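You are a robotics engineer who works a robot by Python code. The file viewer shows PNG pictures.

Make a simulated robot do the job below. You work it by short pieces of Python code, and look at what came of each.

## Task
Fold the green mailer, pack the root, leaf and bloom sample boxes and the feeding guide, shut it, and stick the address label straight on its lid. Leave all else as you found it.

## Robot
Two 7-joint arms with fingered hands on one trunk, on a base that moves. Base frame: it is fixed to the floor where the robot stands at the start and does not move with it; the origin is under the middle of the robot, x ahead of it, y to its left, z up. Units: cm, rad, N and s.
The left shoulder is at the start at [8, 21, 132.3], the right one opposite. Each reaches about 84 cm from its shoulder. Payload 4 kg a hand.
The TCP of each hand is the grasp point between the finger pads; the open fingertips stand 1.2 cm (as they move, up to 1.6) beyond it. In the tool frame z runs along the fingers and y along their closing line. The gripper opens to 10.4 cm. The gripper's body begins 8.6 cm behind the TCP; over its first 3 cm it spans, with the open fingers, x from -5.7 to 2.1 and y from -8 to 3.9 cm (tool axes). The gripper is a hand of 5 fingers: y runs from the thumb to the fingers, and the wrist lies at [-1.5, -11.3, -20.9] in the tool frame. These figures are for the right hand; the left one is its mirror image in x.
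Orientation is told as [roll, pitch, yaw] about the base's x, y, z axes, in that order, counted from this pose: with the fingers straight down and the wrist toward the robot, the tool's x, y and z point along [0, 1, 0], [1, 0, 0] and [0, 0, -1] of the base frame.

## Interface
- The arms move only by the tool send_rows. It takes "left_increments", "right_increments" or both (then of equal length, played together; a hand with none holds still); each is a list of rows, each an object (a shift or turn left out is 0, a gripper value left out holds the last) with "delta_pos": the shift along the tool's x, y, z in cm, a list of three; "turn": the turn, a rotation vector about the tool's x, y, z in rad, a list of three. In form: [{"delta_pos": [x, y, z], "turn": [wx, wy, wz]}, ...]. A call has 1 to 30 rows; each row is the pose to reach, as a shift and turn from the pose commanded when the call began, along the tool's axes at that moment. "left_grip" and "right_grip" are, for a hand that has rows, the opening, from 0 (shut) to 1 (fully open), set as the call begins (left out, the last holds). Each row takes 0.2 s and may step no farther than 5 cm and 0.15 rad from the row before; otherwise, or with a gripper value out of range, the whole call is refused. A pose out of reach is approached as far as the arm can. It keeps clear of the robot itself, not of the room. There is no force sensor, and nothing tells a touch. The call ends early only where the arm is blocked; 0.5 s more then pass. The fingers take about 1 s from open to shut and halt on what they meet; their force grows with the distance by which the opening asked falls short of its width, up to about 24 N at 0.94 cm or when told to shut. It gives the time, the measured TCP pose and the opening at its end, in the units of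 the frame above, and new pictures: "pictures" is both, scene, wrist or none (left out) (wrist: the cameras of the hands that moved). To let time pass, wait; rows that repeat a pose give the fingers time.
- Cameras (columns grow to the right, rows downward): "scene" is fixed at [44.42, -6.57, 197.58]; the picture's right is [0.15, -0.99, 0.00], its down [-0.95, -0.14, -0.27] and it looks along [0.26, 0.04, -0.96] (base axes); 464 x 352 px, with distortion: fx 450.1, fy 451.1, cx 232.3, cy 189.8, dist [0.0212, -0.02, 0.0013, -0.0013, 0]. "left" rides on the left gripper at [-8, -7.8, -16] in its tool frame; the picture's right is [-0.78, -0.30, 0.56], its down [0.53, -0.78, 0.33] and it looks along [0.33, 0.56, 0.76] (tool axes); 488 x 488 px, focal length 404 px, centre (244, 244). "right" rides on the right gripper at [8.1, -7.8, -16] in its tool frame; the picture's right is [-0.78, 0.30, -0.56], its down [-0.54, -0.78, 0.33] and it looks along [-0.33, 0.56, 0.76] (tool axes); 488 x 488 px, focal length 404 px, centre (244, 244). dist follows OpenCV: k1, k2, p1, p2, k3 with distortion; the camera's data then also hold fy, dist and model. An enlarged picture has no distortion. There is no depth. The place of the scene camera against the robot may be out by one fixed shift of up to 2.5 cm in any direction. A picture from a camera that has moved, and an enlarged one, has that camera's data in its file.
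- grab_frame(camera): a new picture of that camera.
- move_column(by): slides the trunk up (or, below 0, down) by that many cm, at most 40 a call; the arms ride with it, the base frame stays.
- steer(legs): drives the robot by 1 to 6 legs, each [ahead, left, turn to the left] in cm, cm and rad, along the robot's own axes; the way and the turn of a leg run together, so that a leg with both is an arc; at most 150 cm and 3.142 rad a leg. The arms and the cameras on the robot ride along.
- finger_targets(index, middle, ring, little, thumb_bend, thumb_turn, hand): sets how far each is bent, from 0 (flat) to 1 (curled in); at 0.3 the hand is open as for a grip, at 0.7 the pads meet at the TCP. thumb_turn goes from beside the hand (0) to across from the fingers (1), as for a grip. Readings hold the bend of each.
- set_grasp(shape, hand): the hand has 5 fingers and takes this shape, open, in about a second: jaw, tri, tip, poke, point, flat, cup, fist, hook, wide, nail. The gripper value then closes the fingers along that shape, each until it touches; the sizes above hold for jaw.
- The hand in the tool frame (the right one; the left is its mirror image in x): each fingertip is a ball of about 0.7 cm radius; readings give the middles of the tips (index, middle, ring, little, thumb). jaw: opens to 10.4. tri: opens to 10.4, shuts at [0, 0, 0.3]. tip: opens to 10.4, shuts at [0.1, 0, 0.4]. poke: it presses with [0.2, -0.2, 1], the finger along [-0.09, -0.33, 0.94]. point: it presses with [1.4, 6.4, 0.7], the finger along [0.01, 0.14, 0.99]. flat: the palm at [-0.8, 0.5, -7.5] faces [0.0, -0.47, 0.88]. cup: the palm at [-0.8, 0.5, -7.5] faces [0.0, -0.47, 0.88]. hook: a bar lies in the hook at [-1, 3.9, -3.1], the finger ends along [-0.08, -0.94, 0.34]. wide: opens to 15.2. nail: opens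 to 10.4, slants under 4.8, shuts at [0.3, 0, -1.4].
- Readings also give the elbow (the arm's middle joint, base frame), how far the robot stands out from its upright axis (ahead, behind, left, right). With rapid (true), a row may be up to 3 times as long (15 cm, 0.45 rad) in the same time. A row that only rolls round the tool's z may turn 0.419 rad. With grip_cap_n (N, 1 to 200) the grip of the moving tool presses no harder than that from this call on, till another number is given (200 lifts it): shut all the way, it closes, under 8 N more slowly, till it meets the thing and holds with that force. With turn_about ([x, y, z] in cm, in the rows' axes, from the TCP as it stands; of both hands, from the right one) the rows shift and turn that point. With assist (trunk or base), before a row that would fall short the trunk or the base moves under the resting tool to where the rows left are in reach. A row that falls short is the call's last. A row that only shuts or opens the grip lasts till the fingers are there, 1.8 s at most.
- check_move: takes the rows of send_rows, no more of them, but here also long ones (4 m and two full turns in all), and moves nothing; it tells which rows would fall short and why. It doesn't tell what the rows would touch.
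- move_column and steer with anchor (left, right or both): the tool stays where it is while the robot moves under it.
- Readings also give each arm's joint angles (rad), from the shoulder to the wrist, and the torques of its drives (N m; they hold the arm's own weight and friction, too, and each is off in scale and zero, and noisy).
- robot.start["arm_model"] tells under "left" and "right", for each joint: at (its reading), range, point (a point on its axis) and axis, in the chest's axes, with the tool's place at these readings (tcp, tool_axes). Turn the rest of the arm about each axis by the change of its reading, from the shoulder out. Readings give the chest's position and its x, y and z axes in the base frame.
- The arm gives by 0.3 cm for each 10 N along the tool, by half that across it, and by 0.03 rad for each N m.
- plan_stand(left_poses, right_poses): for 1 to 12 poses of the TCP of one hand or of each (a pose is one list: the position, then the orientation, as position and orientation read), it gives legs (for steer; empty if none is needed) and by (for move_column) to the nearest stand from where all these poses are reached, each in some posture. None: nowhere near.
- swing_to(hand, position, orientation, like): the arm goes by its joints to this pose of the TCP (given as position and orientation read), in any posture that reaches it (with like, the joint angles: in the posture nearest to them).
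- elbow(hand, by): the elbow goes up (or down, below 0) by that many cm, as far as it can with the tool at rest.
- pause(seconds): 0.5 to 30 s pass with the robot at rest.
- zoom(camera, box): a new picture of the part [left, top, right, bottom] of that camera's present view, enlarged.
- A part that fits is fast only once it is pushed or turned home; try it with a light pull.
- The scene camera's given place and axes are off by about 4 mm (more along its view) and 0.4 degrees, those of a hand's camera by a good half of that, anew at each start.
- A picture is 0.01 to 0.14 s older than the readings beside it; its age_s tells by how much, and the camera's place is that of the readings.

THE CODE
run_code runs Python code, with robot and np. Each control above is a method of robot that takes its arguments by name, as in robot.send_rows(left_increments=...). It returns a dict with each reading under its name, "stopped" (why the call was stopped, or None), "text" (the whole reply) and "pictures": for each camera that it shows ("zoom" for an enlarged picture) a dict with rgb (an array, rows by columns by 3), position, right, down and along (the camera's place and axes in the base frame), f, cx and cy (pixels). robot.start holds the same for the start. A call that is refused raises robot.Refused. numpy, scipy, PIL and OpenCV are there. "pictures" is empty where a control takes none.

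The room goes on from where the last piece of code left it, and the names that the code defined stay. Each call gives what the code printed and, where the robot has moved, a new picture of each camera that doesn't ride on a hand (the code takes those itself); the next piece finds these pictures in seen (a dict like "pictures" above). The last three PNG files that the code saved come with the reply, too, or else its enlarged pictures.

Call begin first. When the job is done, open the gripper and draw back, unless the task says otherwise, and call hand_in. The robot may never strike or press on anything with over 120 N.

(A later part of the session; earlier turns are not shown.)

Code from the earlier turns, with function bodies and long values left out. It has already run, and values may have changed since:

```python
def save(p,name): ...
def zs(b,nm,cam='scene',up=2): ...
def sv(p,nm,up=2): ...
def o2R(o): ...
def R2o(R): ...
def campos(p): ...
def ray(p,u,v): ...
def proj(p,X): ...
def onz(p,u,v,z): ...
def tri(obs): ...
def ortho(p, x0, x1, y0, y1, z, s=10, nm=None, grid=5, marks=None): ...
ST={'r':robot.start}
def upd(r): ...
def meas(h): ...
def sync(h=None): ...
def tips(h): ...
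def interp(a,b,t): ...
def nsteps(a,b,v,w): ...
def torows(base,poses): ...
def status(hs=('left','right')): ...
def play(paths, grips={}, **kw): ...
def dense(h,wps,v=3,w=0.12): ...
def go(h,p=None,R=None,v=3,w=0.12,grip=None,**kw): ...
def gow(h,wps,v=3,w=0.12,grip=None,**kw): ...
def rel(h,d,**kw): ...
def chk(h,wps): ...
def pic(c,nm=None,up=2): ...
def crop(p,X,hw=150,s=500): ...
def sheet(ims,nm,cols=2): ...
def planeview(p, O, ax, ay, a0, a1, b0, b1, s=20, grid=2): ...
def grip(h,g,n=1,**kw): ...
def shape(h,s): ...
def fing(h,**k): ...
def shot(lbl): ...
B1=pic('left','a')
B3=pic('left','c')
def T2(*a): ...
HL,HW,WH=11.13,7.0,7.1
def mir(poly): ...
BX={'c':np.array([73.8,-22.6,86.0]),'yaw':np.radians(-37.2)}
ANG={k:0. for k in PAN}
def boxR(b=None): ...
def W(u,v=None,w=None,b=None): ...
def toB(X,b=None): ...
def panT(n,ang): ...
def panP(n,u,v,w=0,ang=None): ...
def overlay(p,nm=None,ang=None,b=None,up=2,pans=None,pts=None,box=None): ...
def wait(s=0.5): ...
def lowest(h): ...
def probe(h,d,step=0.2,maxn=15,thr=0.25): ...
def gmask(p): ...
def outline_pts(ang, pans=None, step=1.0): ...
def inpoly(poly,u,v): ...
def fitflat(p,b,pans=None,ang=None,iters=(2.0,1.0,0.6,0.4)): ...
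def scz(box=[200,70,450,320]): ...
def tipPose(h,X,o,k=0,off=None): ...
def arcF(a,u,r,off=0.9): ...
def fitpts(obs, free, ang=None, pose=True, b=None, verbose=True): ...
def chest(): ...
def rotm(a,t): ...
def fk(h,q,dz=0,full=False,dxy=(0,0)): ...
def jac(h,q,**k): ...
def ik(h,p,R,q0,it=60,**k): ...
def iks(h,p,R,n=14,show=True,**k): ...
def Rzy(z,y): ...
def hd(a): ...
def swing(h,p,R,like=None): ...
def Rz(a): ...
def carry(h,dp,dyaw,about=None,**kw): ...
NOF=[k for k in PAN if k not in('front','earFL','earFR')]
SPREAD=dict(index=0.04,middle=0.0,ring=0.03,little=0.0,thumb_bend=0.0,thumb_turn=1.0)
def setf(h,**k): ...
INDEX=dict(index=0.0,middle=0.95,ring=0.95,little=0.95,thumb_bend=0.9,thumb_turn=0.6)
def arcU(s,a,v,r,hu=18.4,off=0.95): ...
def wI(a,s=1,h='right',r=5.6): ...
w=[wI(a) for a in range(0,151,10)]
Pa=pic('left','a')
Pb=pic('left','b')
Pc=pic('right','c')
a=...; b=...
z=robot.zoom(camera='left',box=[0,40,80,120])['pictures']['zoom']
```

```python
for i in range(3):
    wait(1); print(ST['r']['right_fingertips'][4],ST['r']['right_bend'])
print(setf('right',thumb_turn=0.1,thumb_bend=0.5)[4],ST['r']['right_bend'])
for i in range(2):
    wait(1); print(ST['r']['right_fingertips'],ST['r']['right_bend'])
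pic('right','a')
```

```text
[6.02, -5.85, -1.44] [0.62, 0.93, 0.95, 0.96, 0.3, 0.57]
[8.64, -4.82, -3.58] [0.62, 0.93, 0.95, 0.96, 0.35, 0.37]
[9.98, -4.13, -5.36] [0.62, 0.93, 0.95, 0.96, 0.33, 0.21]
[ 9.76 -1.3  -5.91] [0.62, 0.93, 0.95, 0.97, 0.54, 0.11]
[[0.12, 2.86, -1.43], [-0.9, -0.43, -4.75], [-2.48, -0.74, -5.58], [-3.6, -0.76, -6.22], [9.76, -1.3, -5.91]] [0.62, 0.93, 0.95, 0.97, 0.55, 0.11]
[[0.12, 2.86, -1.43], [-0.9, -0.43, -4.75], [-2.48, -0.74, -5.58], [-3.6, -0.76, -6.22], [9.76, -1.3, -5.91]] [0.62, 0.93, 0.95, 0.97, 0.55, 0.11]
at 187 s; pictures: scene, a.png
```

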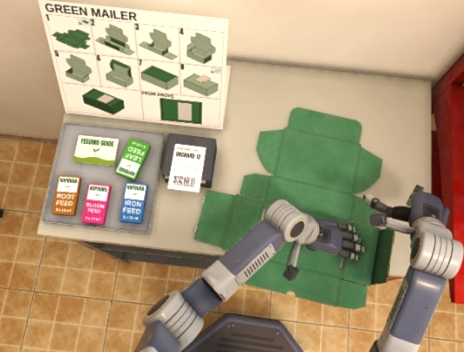

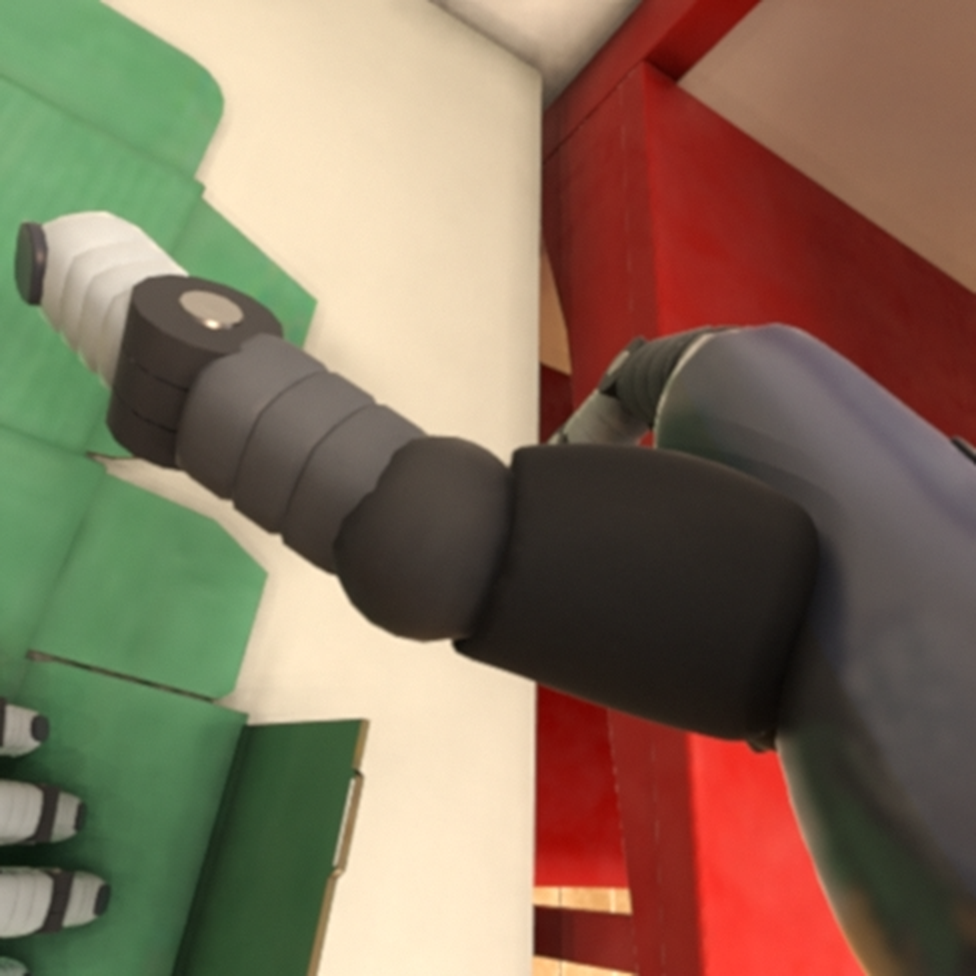

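```python
def setf(h,**k):
    fing(h,**k); last=None
    for i in range(12):
        t=np.array(ST['r'][h+'_fingertips'])
        if last is not None and np.abs(t-last).max()<0.2: break
        last=t; wait(0.8)
    return np.array(ST['r'][h+'_fingertips'])
print(setf('right',thumb_turn=0.45,thumb_bend=0.3))
BX['c']=np.array([64.25,-19.85,86.15]); BX['yaw']=np.radians(-5.4)
nrm=boxR()@np.array([0.454,0.891,0]); E0=W(16.3,13,0)
yaw=np.arctan2(nrm[1],nrm[0]); print(yaw)
pr,Rr_=tipPose('right',E0+nrm*2.0+[0,0,5],[0,0,yaw]); print(chk('right',[(pr,Rr_),(pr-[0,0,4],Rr_)]))
go('right',pr,Rr_); rel('right',[0,0,-3.6],v=1.5)
probe('right',[0,0,-1],step=0.15,maxn=8,thr=0.25)
overlay(pic('right',''),'a',pts=[E0])
```

```text
[[ 0.12  2.86 -1.43]
 [-0.9  -0.43 -4.75]
 [-2.48 -0.74 -5.58]
 [-3.67 -0.72 -6.23]
 [ 7.65 -5.4  -2.63]]
-0.565498104376886
every row is in reach
right fingertips at the last pose, as now bent (base frame): [[77.4, -38.4, 87.1], [74.0, -37.5, 90.4], [72.9, -38.7, 91.3], [72.2, -39.6, 91.9], [74.4, -27.6, 88.3]]
-85.97 e 0.21 [-87.19 -90.51 -91.33 -91.98 -88.42] [ 0.25 13.12 -0.57  4.96 -0.45  0.95 -0.05]
-85.82 e -0.04 [-87.29 -90.61 -91.44 -92.09 -88.5 ] [ 0.52 12.68 -0.35  4.94 -0.42  0.93 -0.07]
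-85.67 e 0.08 [-87.02 -90.34 -91.17 -91.82 -88.23] [ 0.54 12.37 -0.36  4.91 -0.43  0.93 -0.07]
-85.52 e -0.05 [-87.   -90.32 -91.15 -91.8  -88.2 ] [ 0.24 13.18 -0.49  4.82 -0.44  0.9  -0.08]
-85.37 e 0.06 [-86.74 -90.06 -90.89 -91.54 -87.95] [ 0.65 12.1  -0.26  4.95 -0.41  0.96 -0.06]
-85.22 e -0.14 [-86.8  -90.11 -90.93 -91.58 -88.  ] [-0.13 10.3  -0.78  4.21 -0.17  0.54 -0.09]
-85.07 e -0.19 [-86.77 -90.   -90.83 -91.47 -87.9 ] [-0.29 10.48 -0.9   3.53  0.11  0.49 -0.1 ]
-84.92 e -0.30 [-86.74 -89.96 -90.78 -91.43 -87.86] [-0.34  8.4  -0.93  2.98  0.33  0.26 -0.12]
at 196 s; pictures: scene, a.png
```

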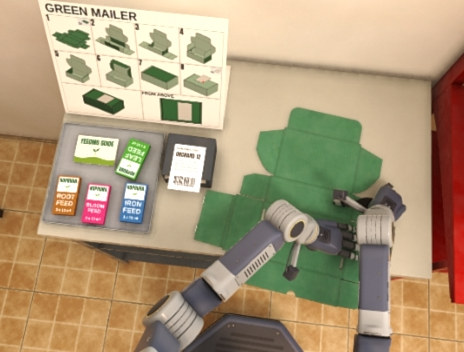

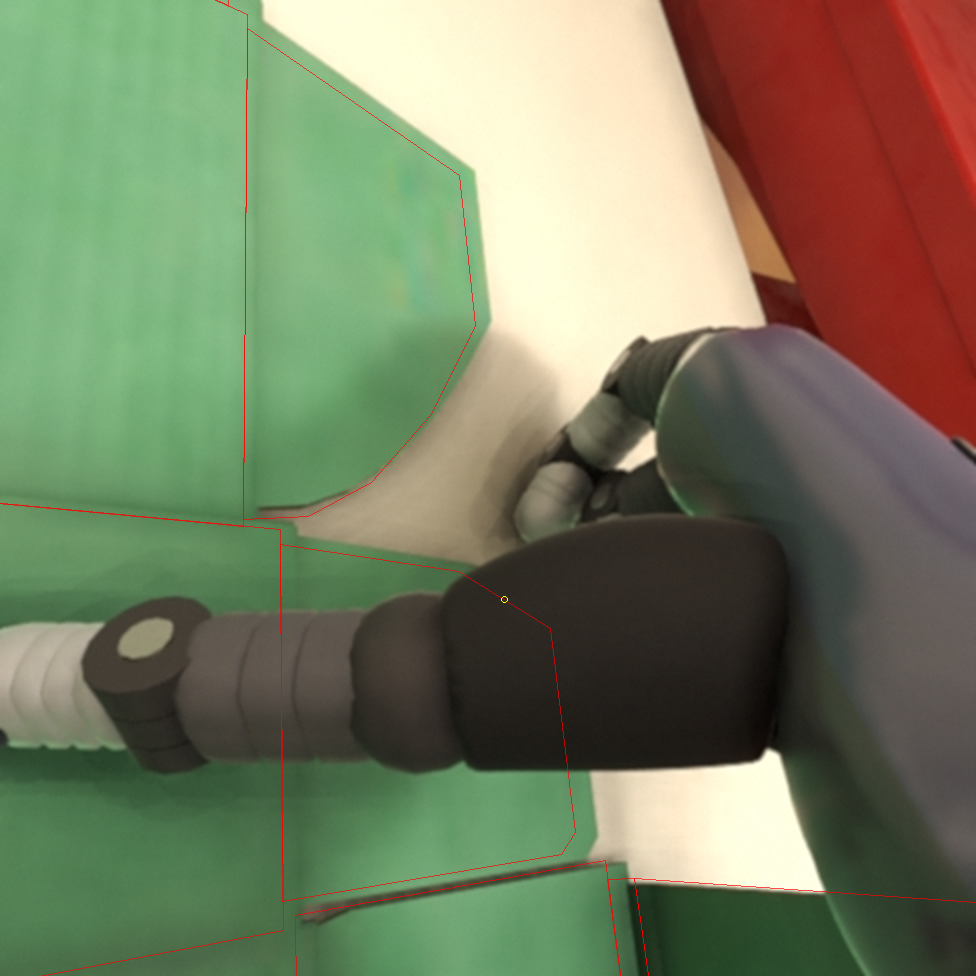

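```python
rel('right',[0,0,0.18],v=1)
for i in range(4):
    rel('right',-nrm*0.7,v=0.35); print(tips('right')[0],np.array(ST['r']['right_joint torques']),ST['r']['right_fingertips'][0])
overlay(pic('right',''),'a',pts=[E0]); pic('left','b')
```

```text
[ 76.87 -38.05  86.78] [ 0.1   9.74 -0.54  3.91 -0.08  0.22 -0.14] [0.07, 2.93, -1.5]
[ 76.28 -37.76  86.81] [ 0.13  9.36 -0.43  3.92 -0.06  0.13 -0.14] [0.07, 2.93, -1.5]
[ 76.07 -37.67  86.79] [-0.65  6.27 -1.14  3.28  0.37 -0.73 -0.15] [0.1, 3.27, -1.36]
[ 75.89 -37.44  87.01] [-1.54  4.46 -1.92  2.78  0.93 -1.25 -0.18] [0.1, 3.61, -1.42]
at 199 s; pictures: scene, a.png, b.png
```

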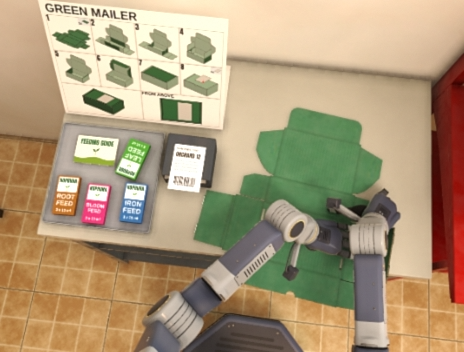

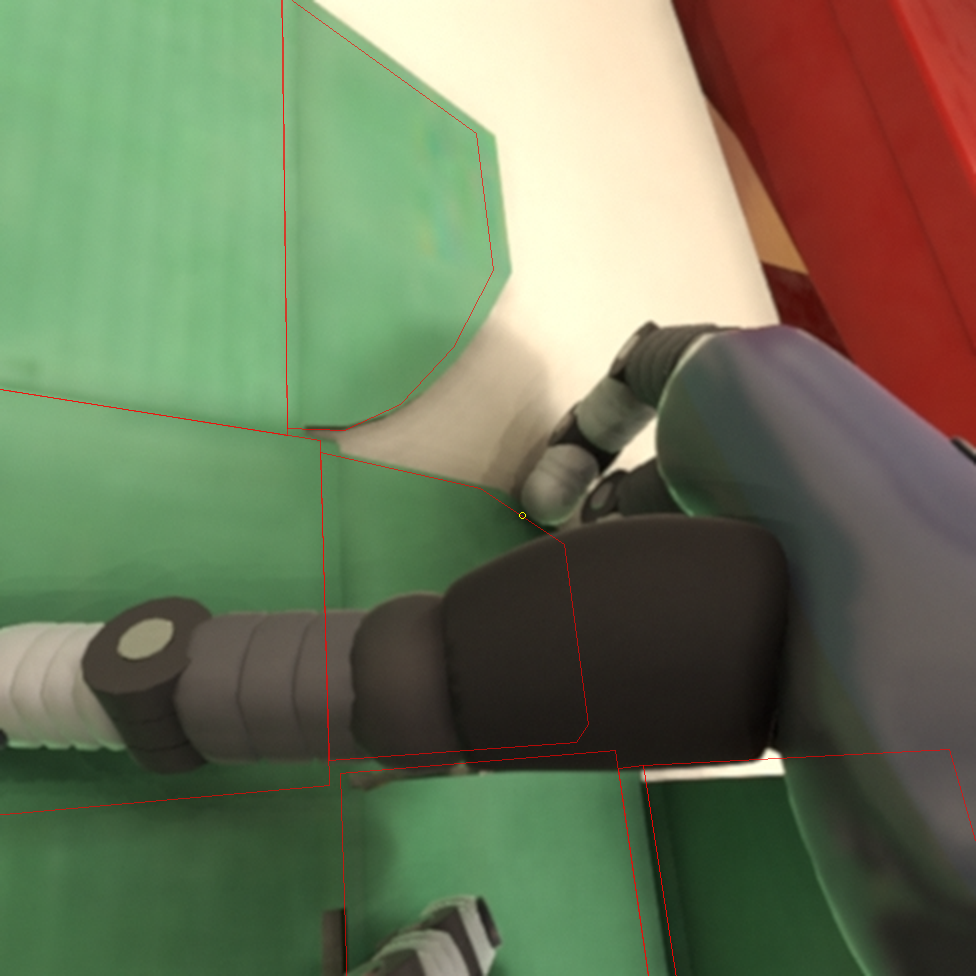

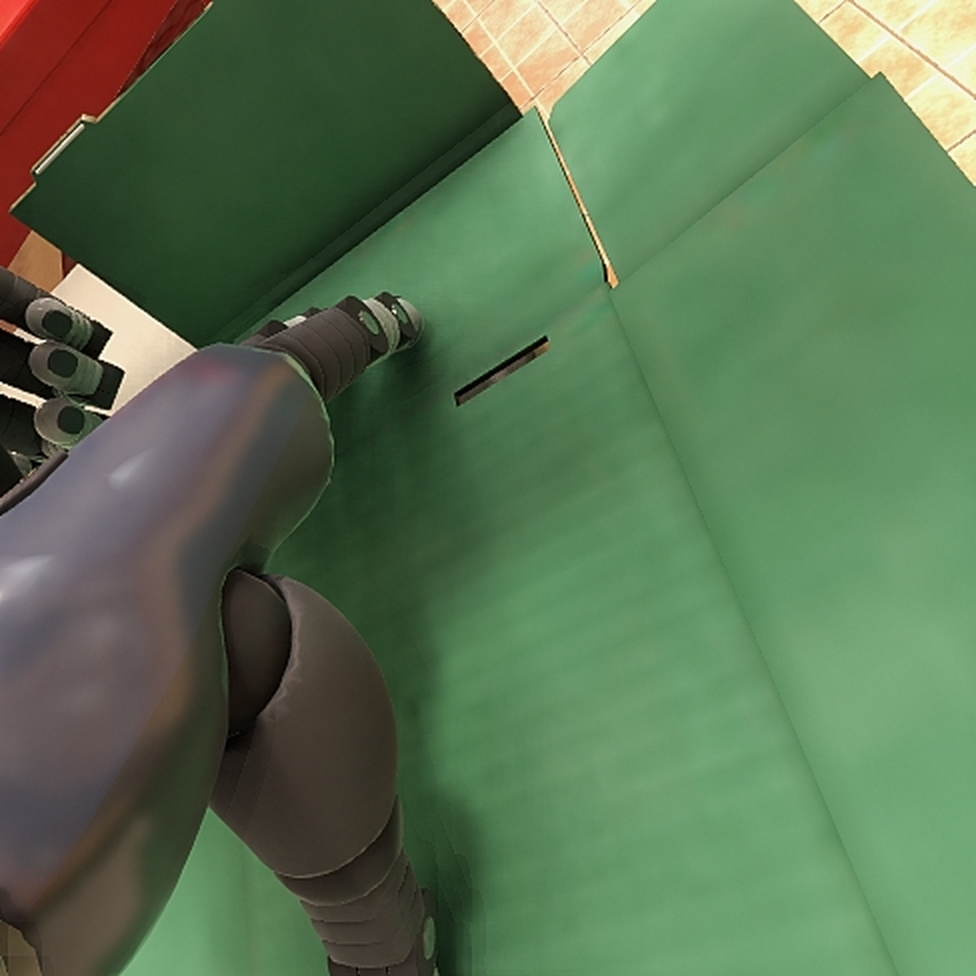

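```python
for i in range(3):
    rel('right',[0,0,0.6],v=0.3); print(tips('right')[0],np.array(ST['r']['right_joint torques']),ST['r']['right_fingertips'][0])
overlay(pic('right',''),'a',pts=[E0]); pic('left','b')
```

```text
[ 75.85 -37.57  87.05] [-0.16  7.28 -0.8   4.34  0.32 -0.73 -0.21] [-0.04, 3.84, -1.27]
[ 75.86 -37.64  87.45] [-0.8   8.66 -1.42  4.38  0.39 -0.59 -0.19] [-0.04, 3.84, -1.27]
[ 75.8  -37.23  88.09] [-0.03  8.87 -0.61  4.45  0.03 -0.56 -0.17] [0.08, 3.65, -1.21]
at 201 s; pictures: scene, a.png, b.png
```

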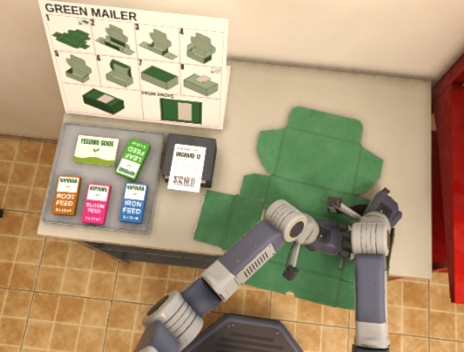

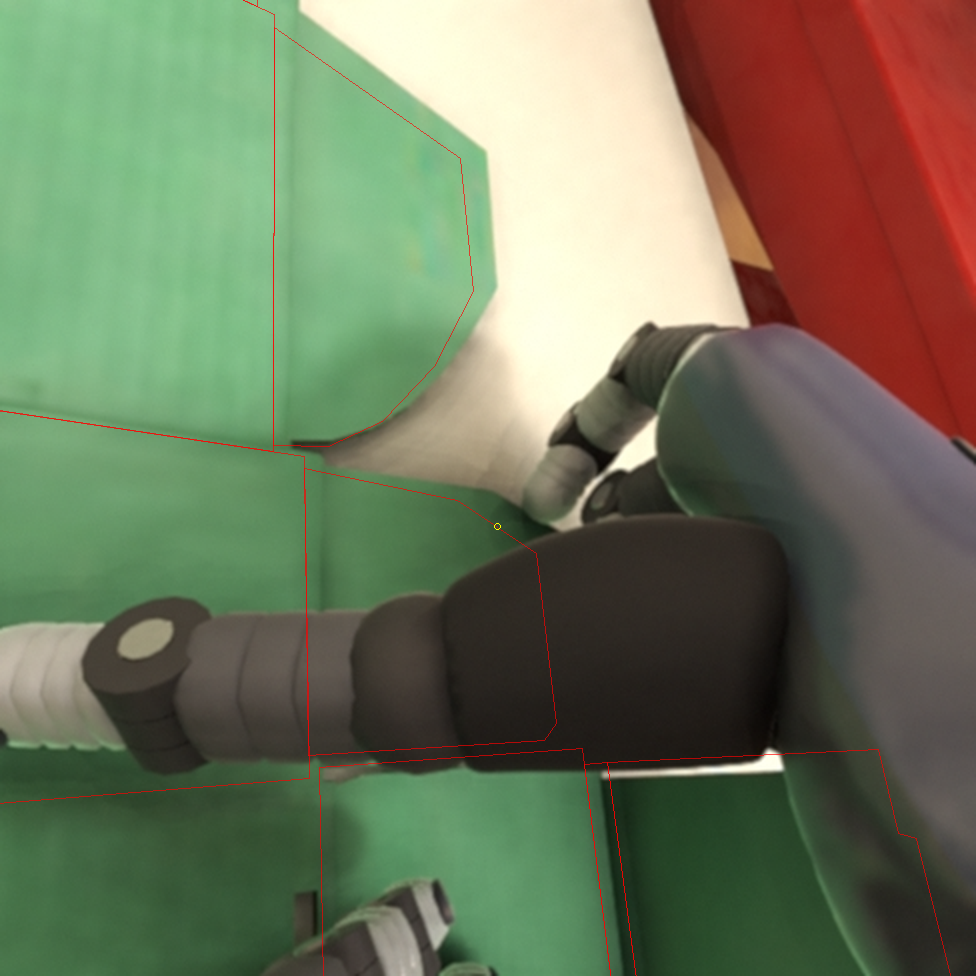

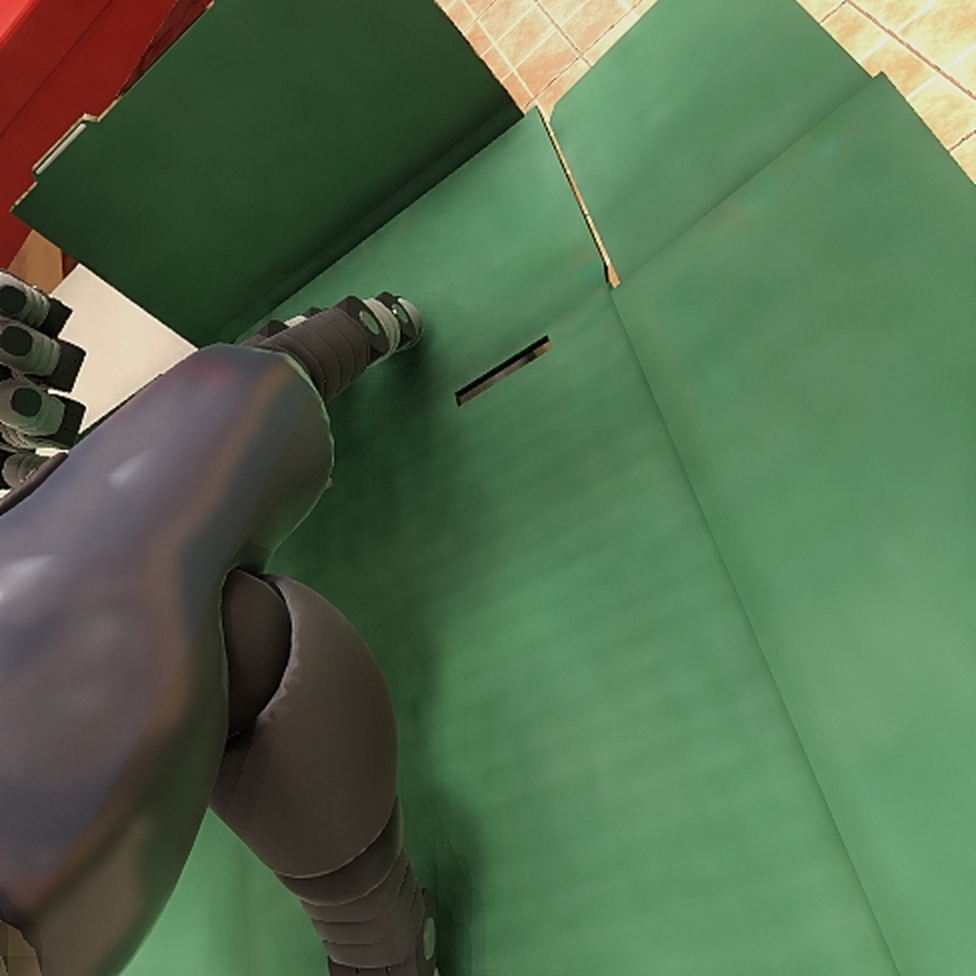

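```python
rel('right',[0,0,-1.2],v=0.5); rel('right',nrm*2.5,v=0.7); rel('right',[0,0,14])
gow('right',[([62,-44,104],[0,0,0]),([50,-44,106],[0,-0.2,0.2])])
shape('right','jaw')
rel('left',[0,0,3],v=1); rel('left',[0,3,8]); shape('left','jaw'); grip('left',0.5)
p=scz([170,70,450,330]); BX.update(fitflat(p,BX,pans=[k for k in NOF if k not in('innerR','spineR')]))
Hn=W(panP('innerR',24.0,-1.0,-0.08)); print(Hn)
go('left',Hn+[0,0,7],[0,0,BX['yaw']-np.pi/2]); status(); overlay(pic('left',''),'a',pts=[Hn]); overlay(p,'b')
```

```text
fit n 144 rms 0.09 [ 64.11 -19.34  86.15] yaw -5.93
[ 61.11 -38.47  91.69]
left p [ 60.93 -38.23  98.71] o [-0.    0.   -1.67] err [-0.18  0.24  0.02] ang 0.005 gap 5.21 q [-0.49  0.9  -0.57  0.95  0.87 -1.27 -0.74]
right p [ 50.38 -44.14 105.69] o [-0.  -0.2  0.2] err [ 0.38 -0.14 -0.31] ang 0.005 gap 9.64 q [ 0.43 -0.13  0.53  2.4   0.84 -1.76 -0.76]
at 216 s; pictures: scene, a.png, b.png
```

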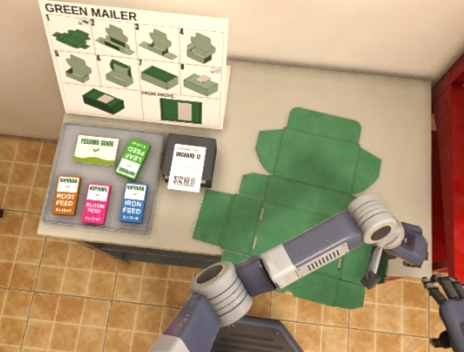

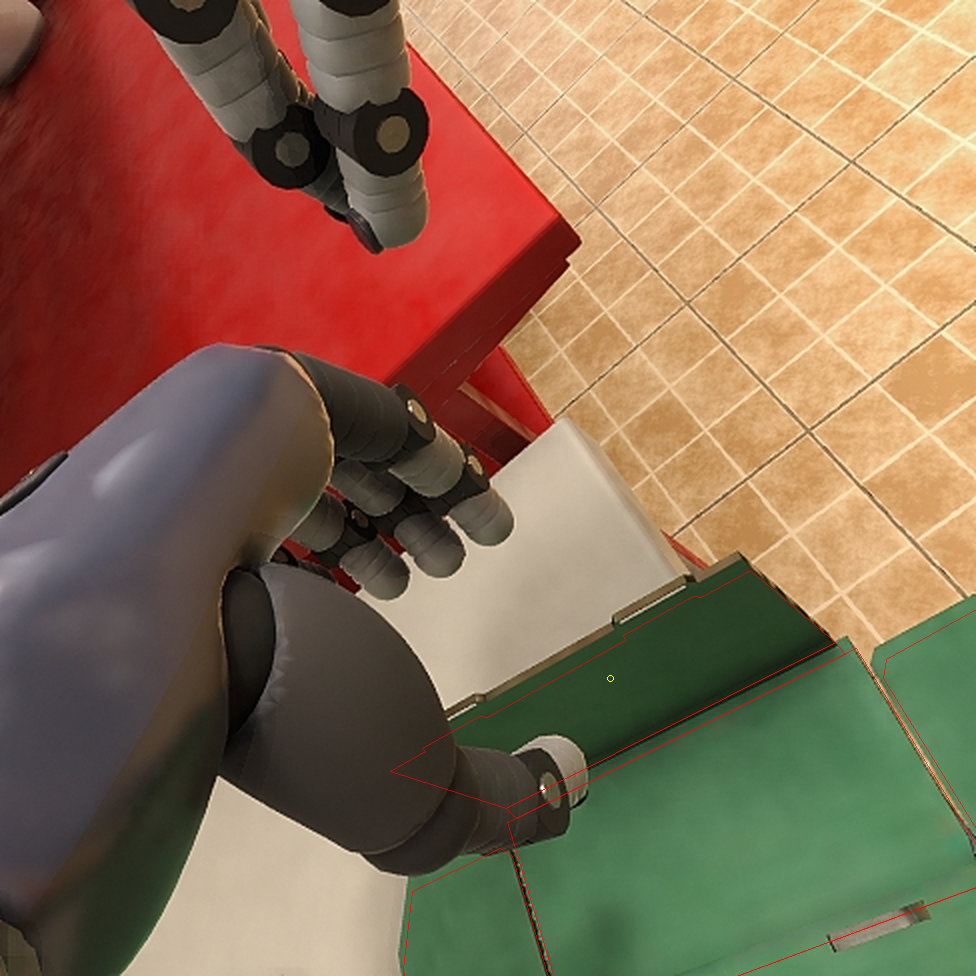

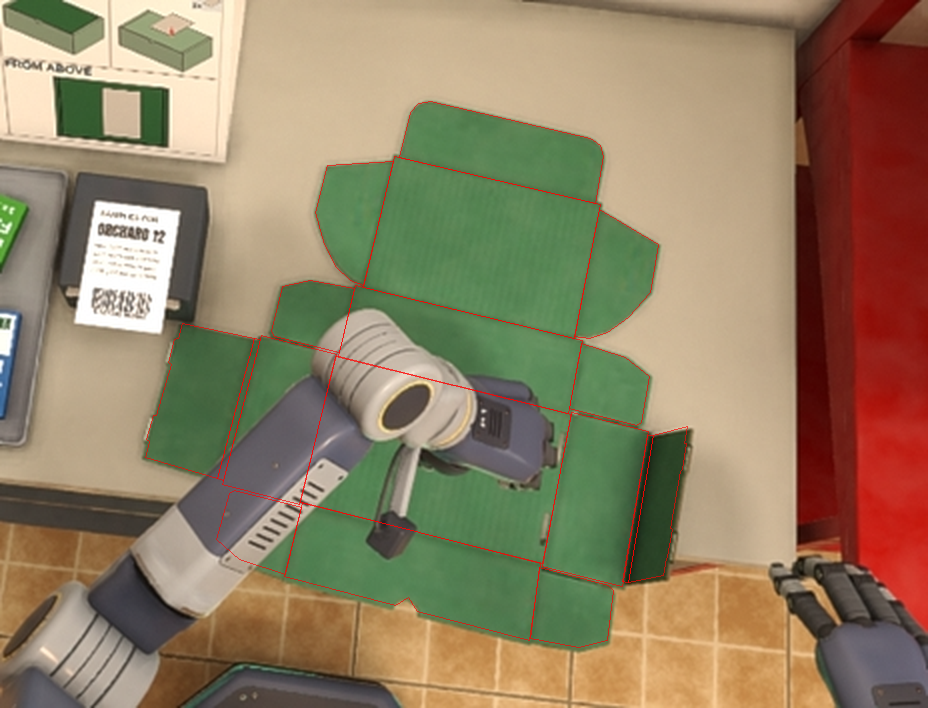

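```python
ANG['innerR']=24
Hn=W(panP('innerR',24.0,-1.0,-0.08))
go('left',Hn+[0,0,0.2],v=1.5); grip('left',0.0,grip_cap_n=20); status(['left'])
carry('left',[0.6,1.0,0],0.14)
p=scz([170,70,450,330]); BX.update(fitflat(p,BX,pans=[k for k in NOF if k not in('innerR','spineR')],iters=(3,2,1,.6,.4))); overlay(p,'a')
```

```text
left p [ 61.02 -38.67  91.8 ] o [-0.    0.   -1.67] err [-0.06  0.15 -0.03] ang 0.005 gap 0.0 q [-0.53  0.86 -0.58  0.78  0.91 -1.1  -0.86]
fit n 135 rms 0.09 [ 62.25 -18.37  86.15] yaw 0.58
at 224 s; pictures: scene, a.png
```

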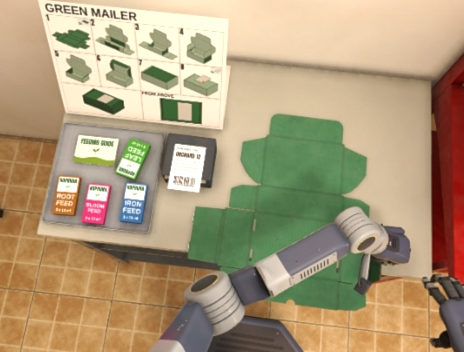

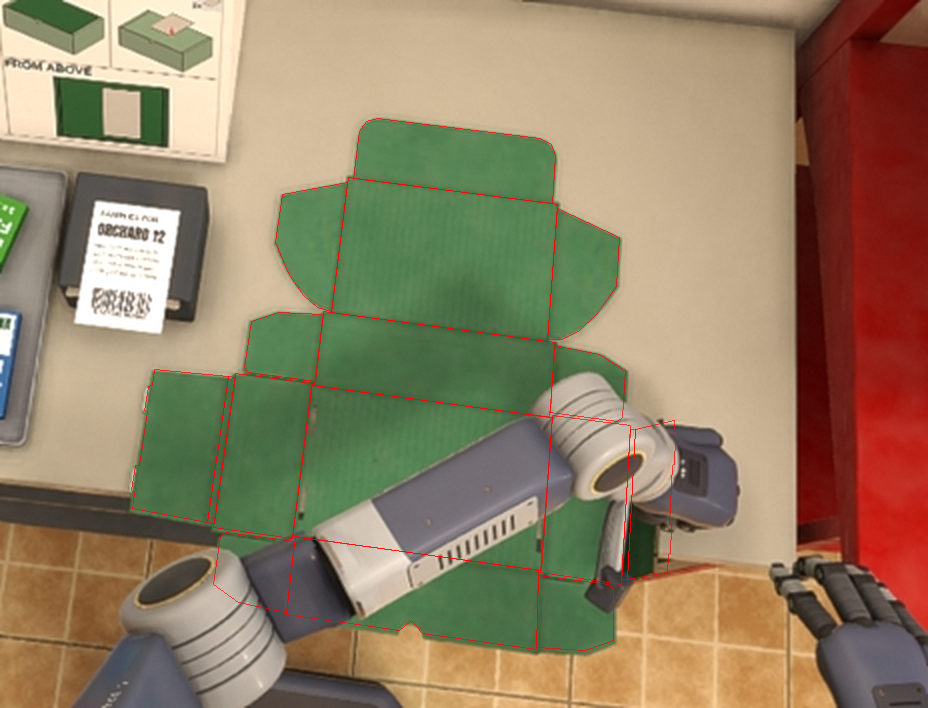

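```python
carry('left',[-0.4,0,0],0.025)
grip('left',0.5); rel('left',[0,0,8],v=2)
gow('left',[([55,-5,104],[0,0,-0.8]),([46,12,102],[0,-0.3,-0.2])])
print(setf('left',**INDEX)); print(setf('right',**SPREAD))
NOF2=[k for k in NOF if k not in('innerR','spineR')]
p=scz([170,70,450,330]); BX.update(fitflat(p,BX,pans=NOF2))
TIL=np.array(ST['r']['left_fingertips'][0])
pl,Rl=tipPose('left',W(-24,-13,-1.8),[0,-0.62,-0.15]); print(pl)
print(chk('left',[(pl+[0,0,8],Rl),(pl,Rl)]))
oR=[0,0.055,BX['yaw']+np.pi/2]
pr,Rr_=tipPose('right',W(-15.6,1.0,1.3),oR,k=1); print(pr); print(chk('right',[([58,-25,104],[0,0,0.9]),(pr+[0,0,10],Rr_),(pr,Rr_)]))
```

```text
[[-1.04  9.61 -2.53]
 [ 0.94 -1.23 -4.9 ]
 [ 2.32 -1.43 -5.55]
 [ 3.45 -1.4  -5.95]
 [-3.12  2.6  -2.35]]
[[ 0.98  7.97 -0.87]
 [-1.09 10.64 -1.89]
 [-3.1   9.49 -2.02]
 [-4.86  6.28 -2.28]
 [ 0.34 -7.72 -0.52]]
fit n 138 rms 0.09 [ 60.13 -18.18  86.15] yaw 6.68
[38.3   6.12 76.71]
left hand would fall short: row 2 (row 2: the arm would meet the robot's body; short by 6.2 cm and 0.105 rad; another posture of the arm reaches the last pose; with assist the robot looks for a place from which the rows are in reach)
left fingertips at the last pose, as now bent (base frame): [[44.4, 4.3, 84.4], [34.6, 7.8, 80.0], [34.3, 9.3, 80.4], [34.3, 10.4, 80.7], [38.5, 3.1, 80.2]]
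[ 59.47 -13.35  86.15]
every row is in reach
right fingertips at the last pose, as now bent (base frame): [[57.5, -5.5, 86.6], [59.3, -2.6, 87.6], [61.5, -3.4, 87.6], [63.6, -6.4, 88.1], [60.1, -21.0, 87.2]]
at 246 s; pictures: scene, 285_zoom.png
```

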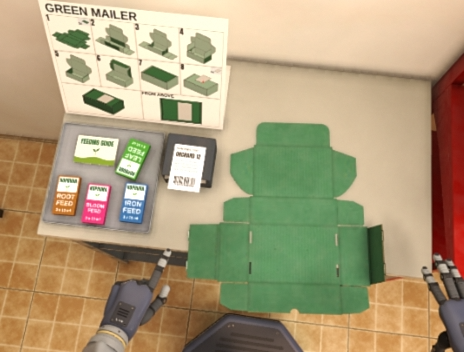

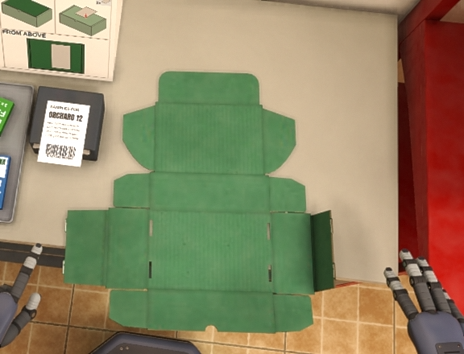

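```python
wait(2); print(ST['r']['right_fingertips'])
pr,Rr_=tipPose('right',W(-15.6,3.0,1.3),oR,k=1)
gow('right',[([58,-25,104],[0,0,0.9]),(pr+[0,0,10],Rr_)]); go('right',pr,Rr_,v=2); print(toB(tips('right')))
probe('right',[0,0,-1],step=0.25,maxn=7,thr=0.45)
p=scz([170,70,450,330]); BX.update(fitflat(p,BX,pans=NOF2))
def wI(a,r=5.6):
    v=np.interp(a,[0,22,60,180],[-3.0,-3.0,-1.5,-1]); pit=np.interp(a,[0,22,90,150],[-0.62,-0.62,-0.15,0.1]); yaw=-np.interp(a,[0,22,90,150],[0.5,0.5,0.7,0.9])
    return tipPose('left',arcU(-1,a,v,r),[0,pit,yaw],off=TIL)
w=[wI(a) for a in range(-10,131,10)]
a0=tipPose('left',W(-30,-8,6),[0,-0.62,-0.5]); a1=tipPose('left',W(-30,-8,-2),[0,-0.62,-0.5])
print(chk('left',[a0,a1]+w))
```

```text
[[0.99, 8.42, -1.09], [-1.09, 10.64, -1.89], [-3.1, 9.49, -2.02], [-4.86, 6.28, -2.28], [0.34, -7.72, -0.52]]
[[-14.51   0.89   1.58]
 [-15.71   3.13   1.32]
 [-14.58   5.14   1.52]
 [-11.62   6.92   2.18]
 [  2.7    1.76   0.98]]
-85.90 e -0.17 [-87.62 -87.36 -87.56 -88.22 -87.02] [ 0.36 12.38  0.65  4.35  0.93  0.37 -0.14]
-85.65 e 0.02 [-87.14 -86.88 -87.07 -87.74 -86.94] [ 0.75 11.99  1.08  4.64  0.9   0.33 -0.21]
-85.40 e -0.24 [-87.11 -86.85 -87.06 -87.82 -86.86] [-0.22 10.65 -0.09  3.51  0.94  0.36 -0.09]
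-85.15 e -0.40 [-86.97 -87.01 -86.92 -87.61 -86.86] [ 0.16 10.17  0.4   3.5   0.68  0.89 -0.26]
-84.90 e -0.62 [-87.15 -86.89 -87.19 -87.75 -86.9 ] [ 1.13  7.04  1.03  2.37 -0.04  0.27 -0.22]
fit n 139 rms 0.10 [ 60.22 -18.18  86.15] yaw 6.87
every row is in reach
left fingertips at the last pose, as now bent (base frame): [[57.1, -2.8, 91.1], [51.4, 6.6, 93.6], [52.3, 7.7, 94.2], [53.1, 8.4, 94.6], [50.9, 1.1, 91.1]]
at 257 s; pictures: scene, 297_zoom.png
```

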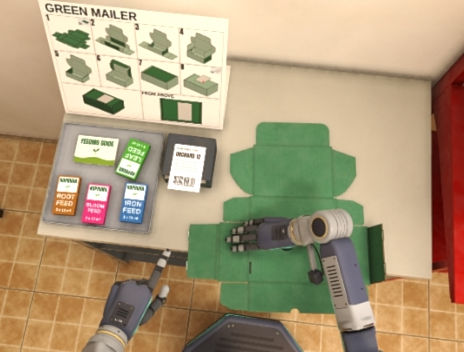

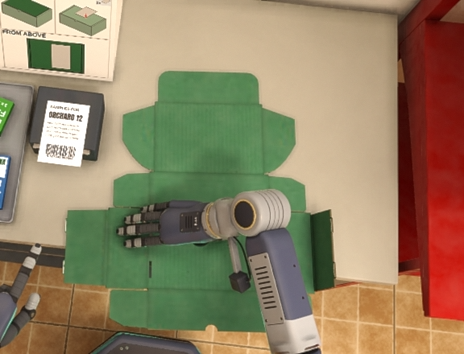

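```python
gow('left',[a0,a1]); gow('left',w[:1],v=1.5); print(toB(tips('left')[0]))
gow('left',w[1:8],v=0.9,w=0.06); pic('left','a')
gow('left',w[8:],v=0.9,w=0.06); print(toB(tips('left')[0])); pic('left','b')
gow('left',w[-2:-7:-1],v=1.5,w=0.1); rel('left',[-3,5,3]); Pc=pic('left','c'); status()
```

```text
[-24.09  -3.02  -1.94]
[-16.06  -1.41   4.59]
left p [46.91 13.37 89.98] o [ 0.   -0.22 -0.67] err [-0.2   0.25  0.04] ang 0.005 gap 5.92 q [-0.2  -0.57  0.82  1.93  1.25 -1.26 -1.38]
right p [ 61.42 -13.06  85.45] o [-0.01  0.06  1.68] err [-0.04  0.06  0.55] ang 0.008 gap 16.08 q [-0.23  0.38 -0.13  1.24  0.62 -1.47 -1.36]
at 271 s; pictures: scene, a.png, b.png, c.png
```

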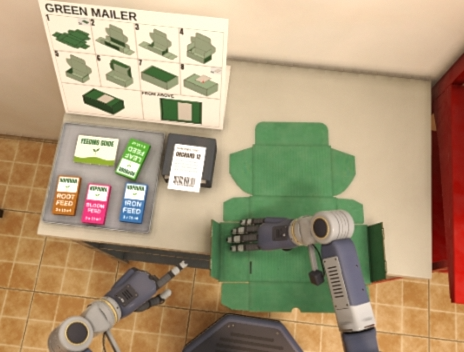

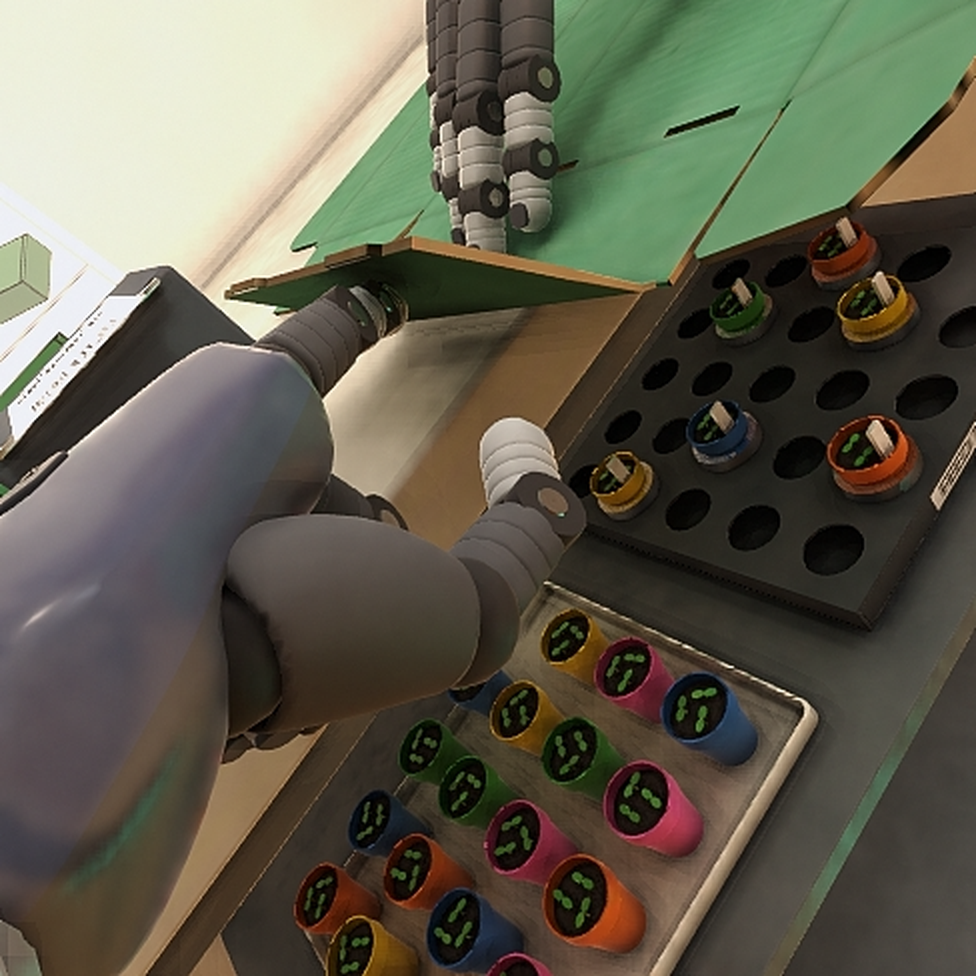

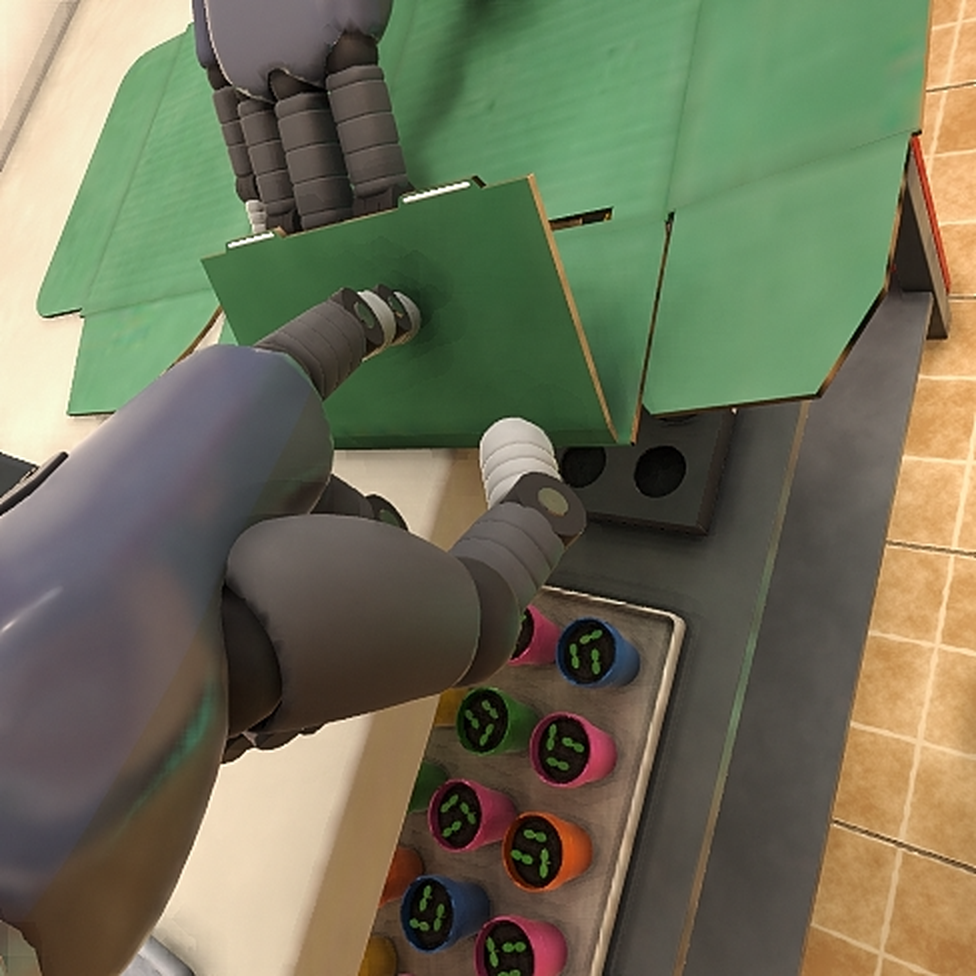

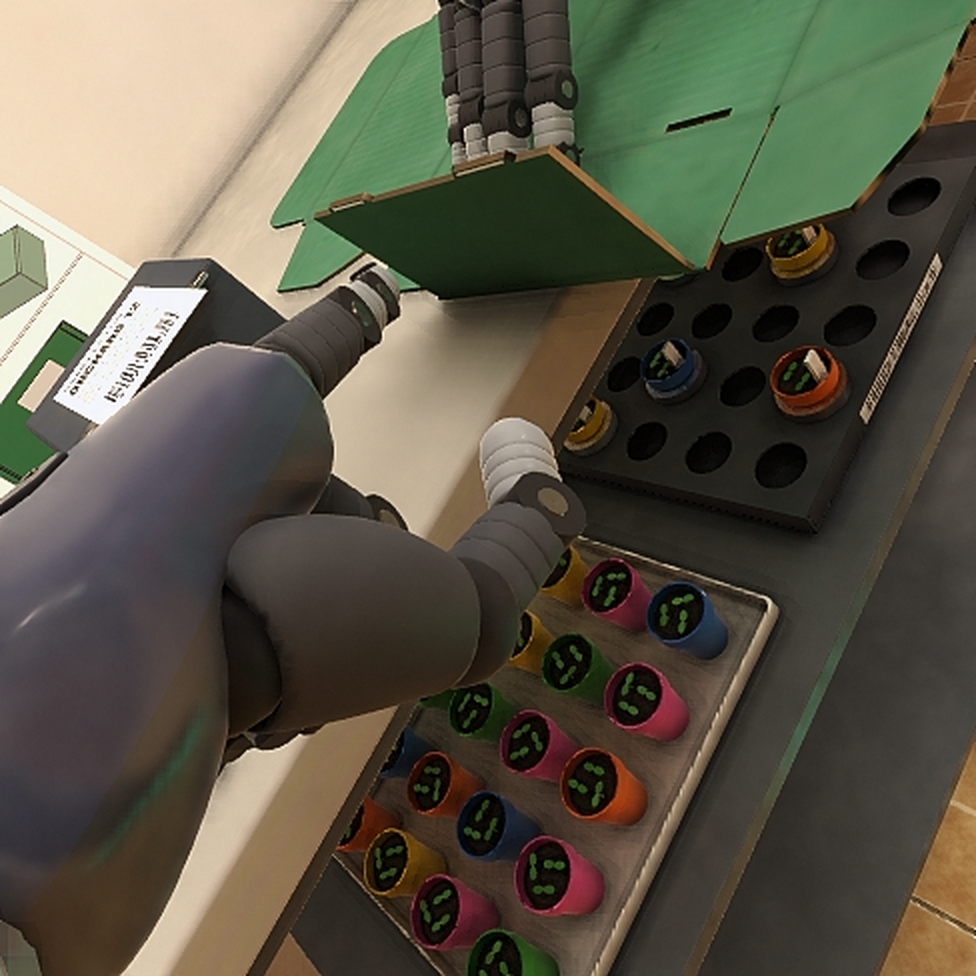

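```python
ANG['spineL']=55;ANG['innerL']=22
rel('right',[0,0,3],v=1); rel('right',[0,-3,12])
gow('right',[([60,-32,104],[0,0,0.4])])
go('left',[50,14,102],[0,-0.1,-0.5])
NOF3=[k for k in NOF2 if k not in('innerL','spineL')]
p=scz([170,70,450,330]); BX.update(fitflat(p,BX,pans=NOF3))
NAIL=np.array([0.12,2.86,-1.43]); by=BX['yaw']
for dz in [-8,-14,-18]:
    print(dz)
    pr,Rr_=tipPose('right',W(4,36.3,0.65),[0,0,by],off=NAIL); iks('right',pr,Rr_,n=4,dz=dz)
    pl,Rl=tipPose('left',W(0,21.5,0.8),[0,0.055,by-1.45],off=[1.03,10.7,-2.0]); iks('left',pl,Rl,n=4,dz=dz)
```

```text
fit n 112 rms 0.08 [ 60.4  -18.2   86.15] yaw 7.34
-8
  none
  q [ 0.41  1.17 -1.5   0.83 -1.4   1.02  2.07] margin 0.80 elbow [ 51.37  19.64 112.65]
  q [ 0.32  0.96 -0.95  0.84  1.24 -1.24 -1.09] margin 0.77 elbow [ 49.03  15.99 106.32]
  q [-0.16  0.83  0.3   0.84  0.36 -1.53 -1.37] margin 0.48 elbow [ 47.31   2.92 102.84]
-14
  q [-0.18  1.31 -0.92  0.18  0.73 -0.79  0.26] margin 0.14 elbow [ 55.11 -31.62 109.54]
  q [-0.25  1.28 -0.01  0.18 -0.09 -0.81  0.16] margin 0.14 elbow [ 53.91 -28.25 107.83]
  q [-0.29  1.29  0.48  0.18 -0.53 -0.8   0.1 ] margin 0.14 elbow [ 53.49 -26.14 108.32]
  q [ 0.45  1.29 -1.51  0.95 -1.36  1.08  2.18] margin 0.82 elbow [ 51.87  21.21 109.98]
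  q [ 0.36  1.05 -0.99  0.95  1.3  -1.32 -0.97] margin 0.68 elbow [ 50.06  17.57 102.62]
  q [-0.13  0.88  0.2   0.95  0.42 -1.66 -1.26] margin 0.35 elbow [48.43  3.71 97.82]
-18
  q [-0.13  1.34 -0.92  0.3   0.71 -0.9   0.3 ] margin 0.26 elbow [ 55.49 -33.   106.38]
  q [-0.25  1.28 -0.01  0.3  -0.08 -0.94  0.15] margin 0.26 elbow [ 53.96 -28.24 103.97]
  q [-0.32  1.3   0.48  0.3  -0.5  -0.92  0.06] margin 0.26 elbow [ 53.34 -25.36 104.64]
  q [ 0.46  1.37 -1.5   0.99 -1.32  1.12  2.23] margin 0.77 elbow [ 52.16  21.85 108.26]
  q [ 0.38  1.13 -1.    0.99  1.34 -1.38 -0.91] margin 0.63 elbow [ 50.88  18.36 100.52]
  q [-0.09  0.93  0.11  0.99  0.49 -1.73 -1.18] margin 0.28 elbow [49.52  4.69 94.89]
at 278 s; pictures: scene, 314_zoom.png
```

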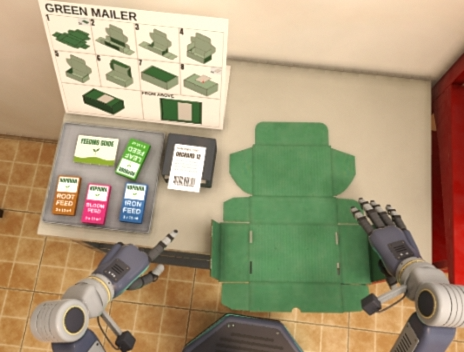

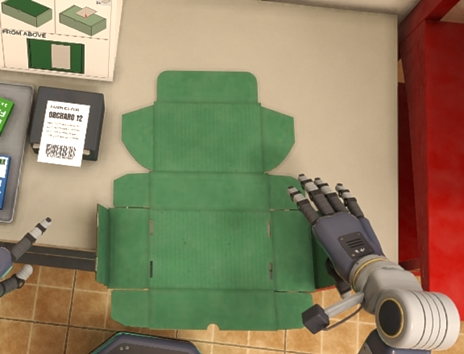

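```python
print(T2((B1,870,823),(B3,659,707)))
S2=seen['scene']
for z in [20,25,30]: print(z,onz(B3,622/2,664/2,z),onz(B3,790/2,662/2,z),onz(S2,222,314,z),onz(S2,280,321,z))
go('left',[46,10,100],[0,0.35,-0.4]); pic('left','a')
```

```text
(array([ 38.65, -23.11,  21.84]), [0.04, 0.04])
20 [ 44.92 -24.    20.  ] [ 29.8  -38.46  20.  ] [43.16 -1.4  20.  ] [ 43.83 -23.48  20.  ]
25 [ 45.8 -23.6  25. ] [ 31.42 -37.34  25.  ] [43.17 -1.51 25.  ] [ 43.82 -22.97  25.  ]
30 [ 46.68 -23.2   30.  ] [ 33.05 -36.23  30.  ] [43.17 -1.62 30.  ] [ 43.81 -22.46  30.  ]
at 279 s; pictures: scene, a.png
```

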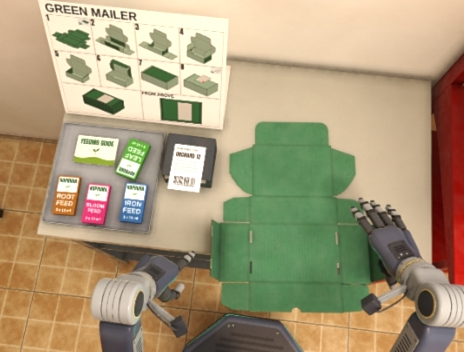

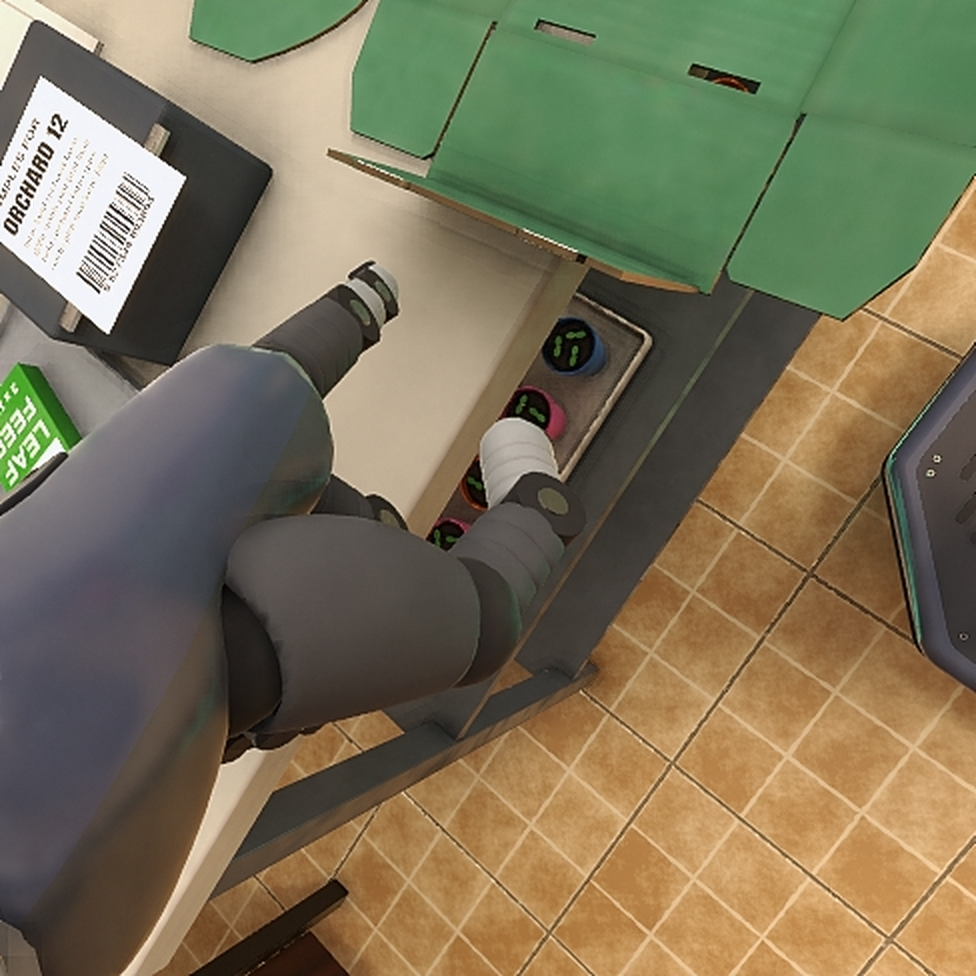

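```python
go('left',[46,12,110],[0,0.0,-0.5]); go('right',[56,-36,110],[0,0,0.3])
r=upd(robot.steer(legs=[[8,-2,0]])); print(r['stopped'],r['robot x, y, heading']); 
r=upd(robot.move_column(by=-5)); sync(); print(r['chest position'])
print(setf('left',**SPREAD))
go('left',[72,-4,106],[-0.3,0.15,-0.8]); p1=pic('left','')
p=scz([170,70,450,330]); bs=fitflat(p,BX,pans=NOF3); bl=fitflat(p1,BX,pans=NOF3); overlay(p1,'a',b=bl)
```

```text
None [26.59, -16.13, -0.005]
[26.96, -16.04, 127.3]
[[-1.2   9.53 -2.16]
 [ 1.16 10.54 -1.94]
 [ 3.19  9.41 -1.98]
 [ 5.27  7.58 -3.64]
 [-0.22 -7.68 -0.62]]
fit n 107 rms 0.08 [ 60.41 -18.27  86.15] yaw 7.39
fit n 105 rms 0.11 [ 60.47 -18.1   86.15] yaw 7.14
at 295 s; pictures: scene, a.png
```

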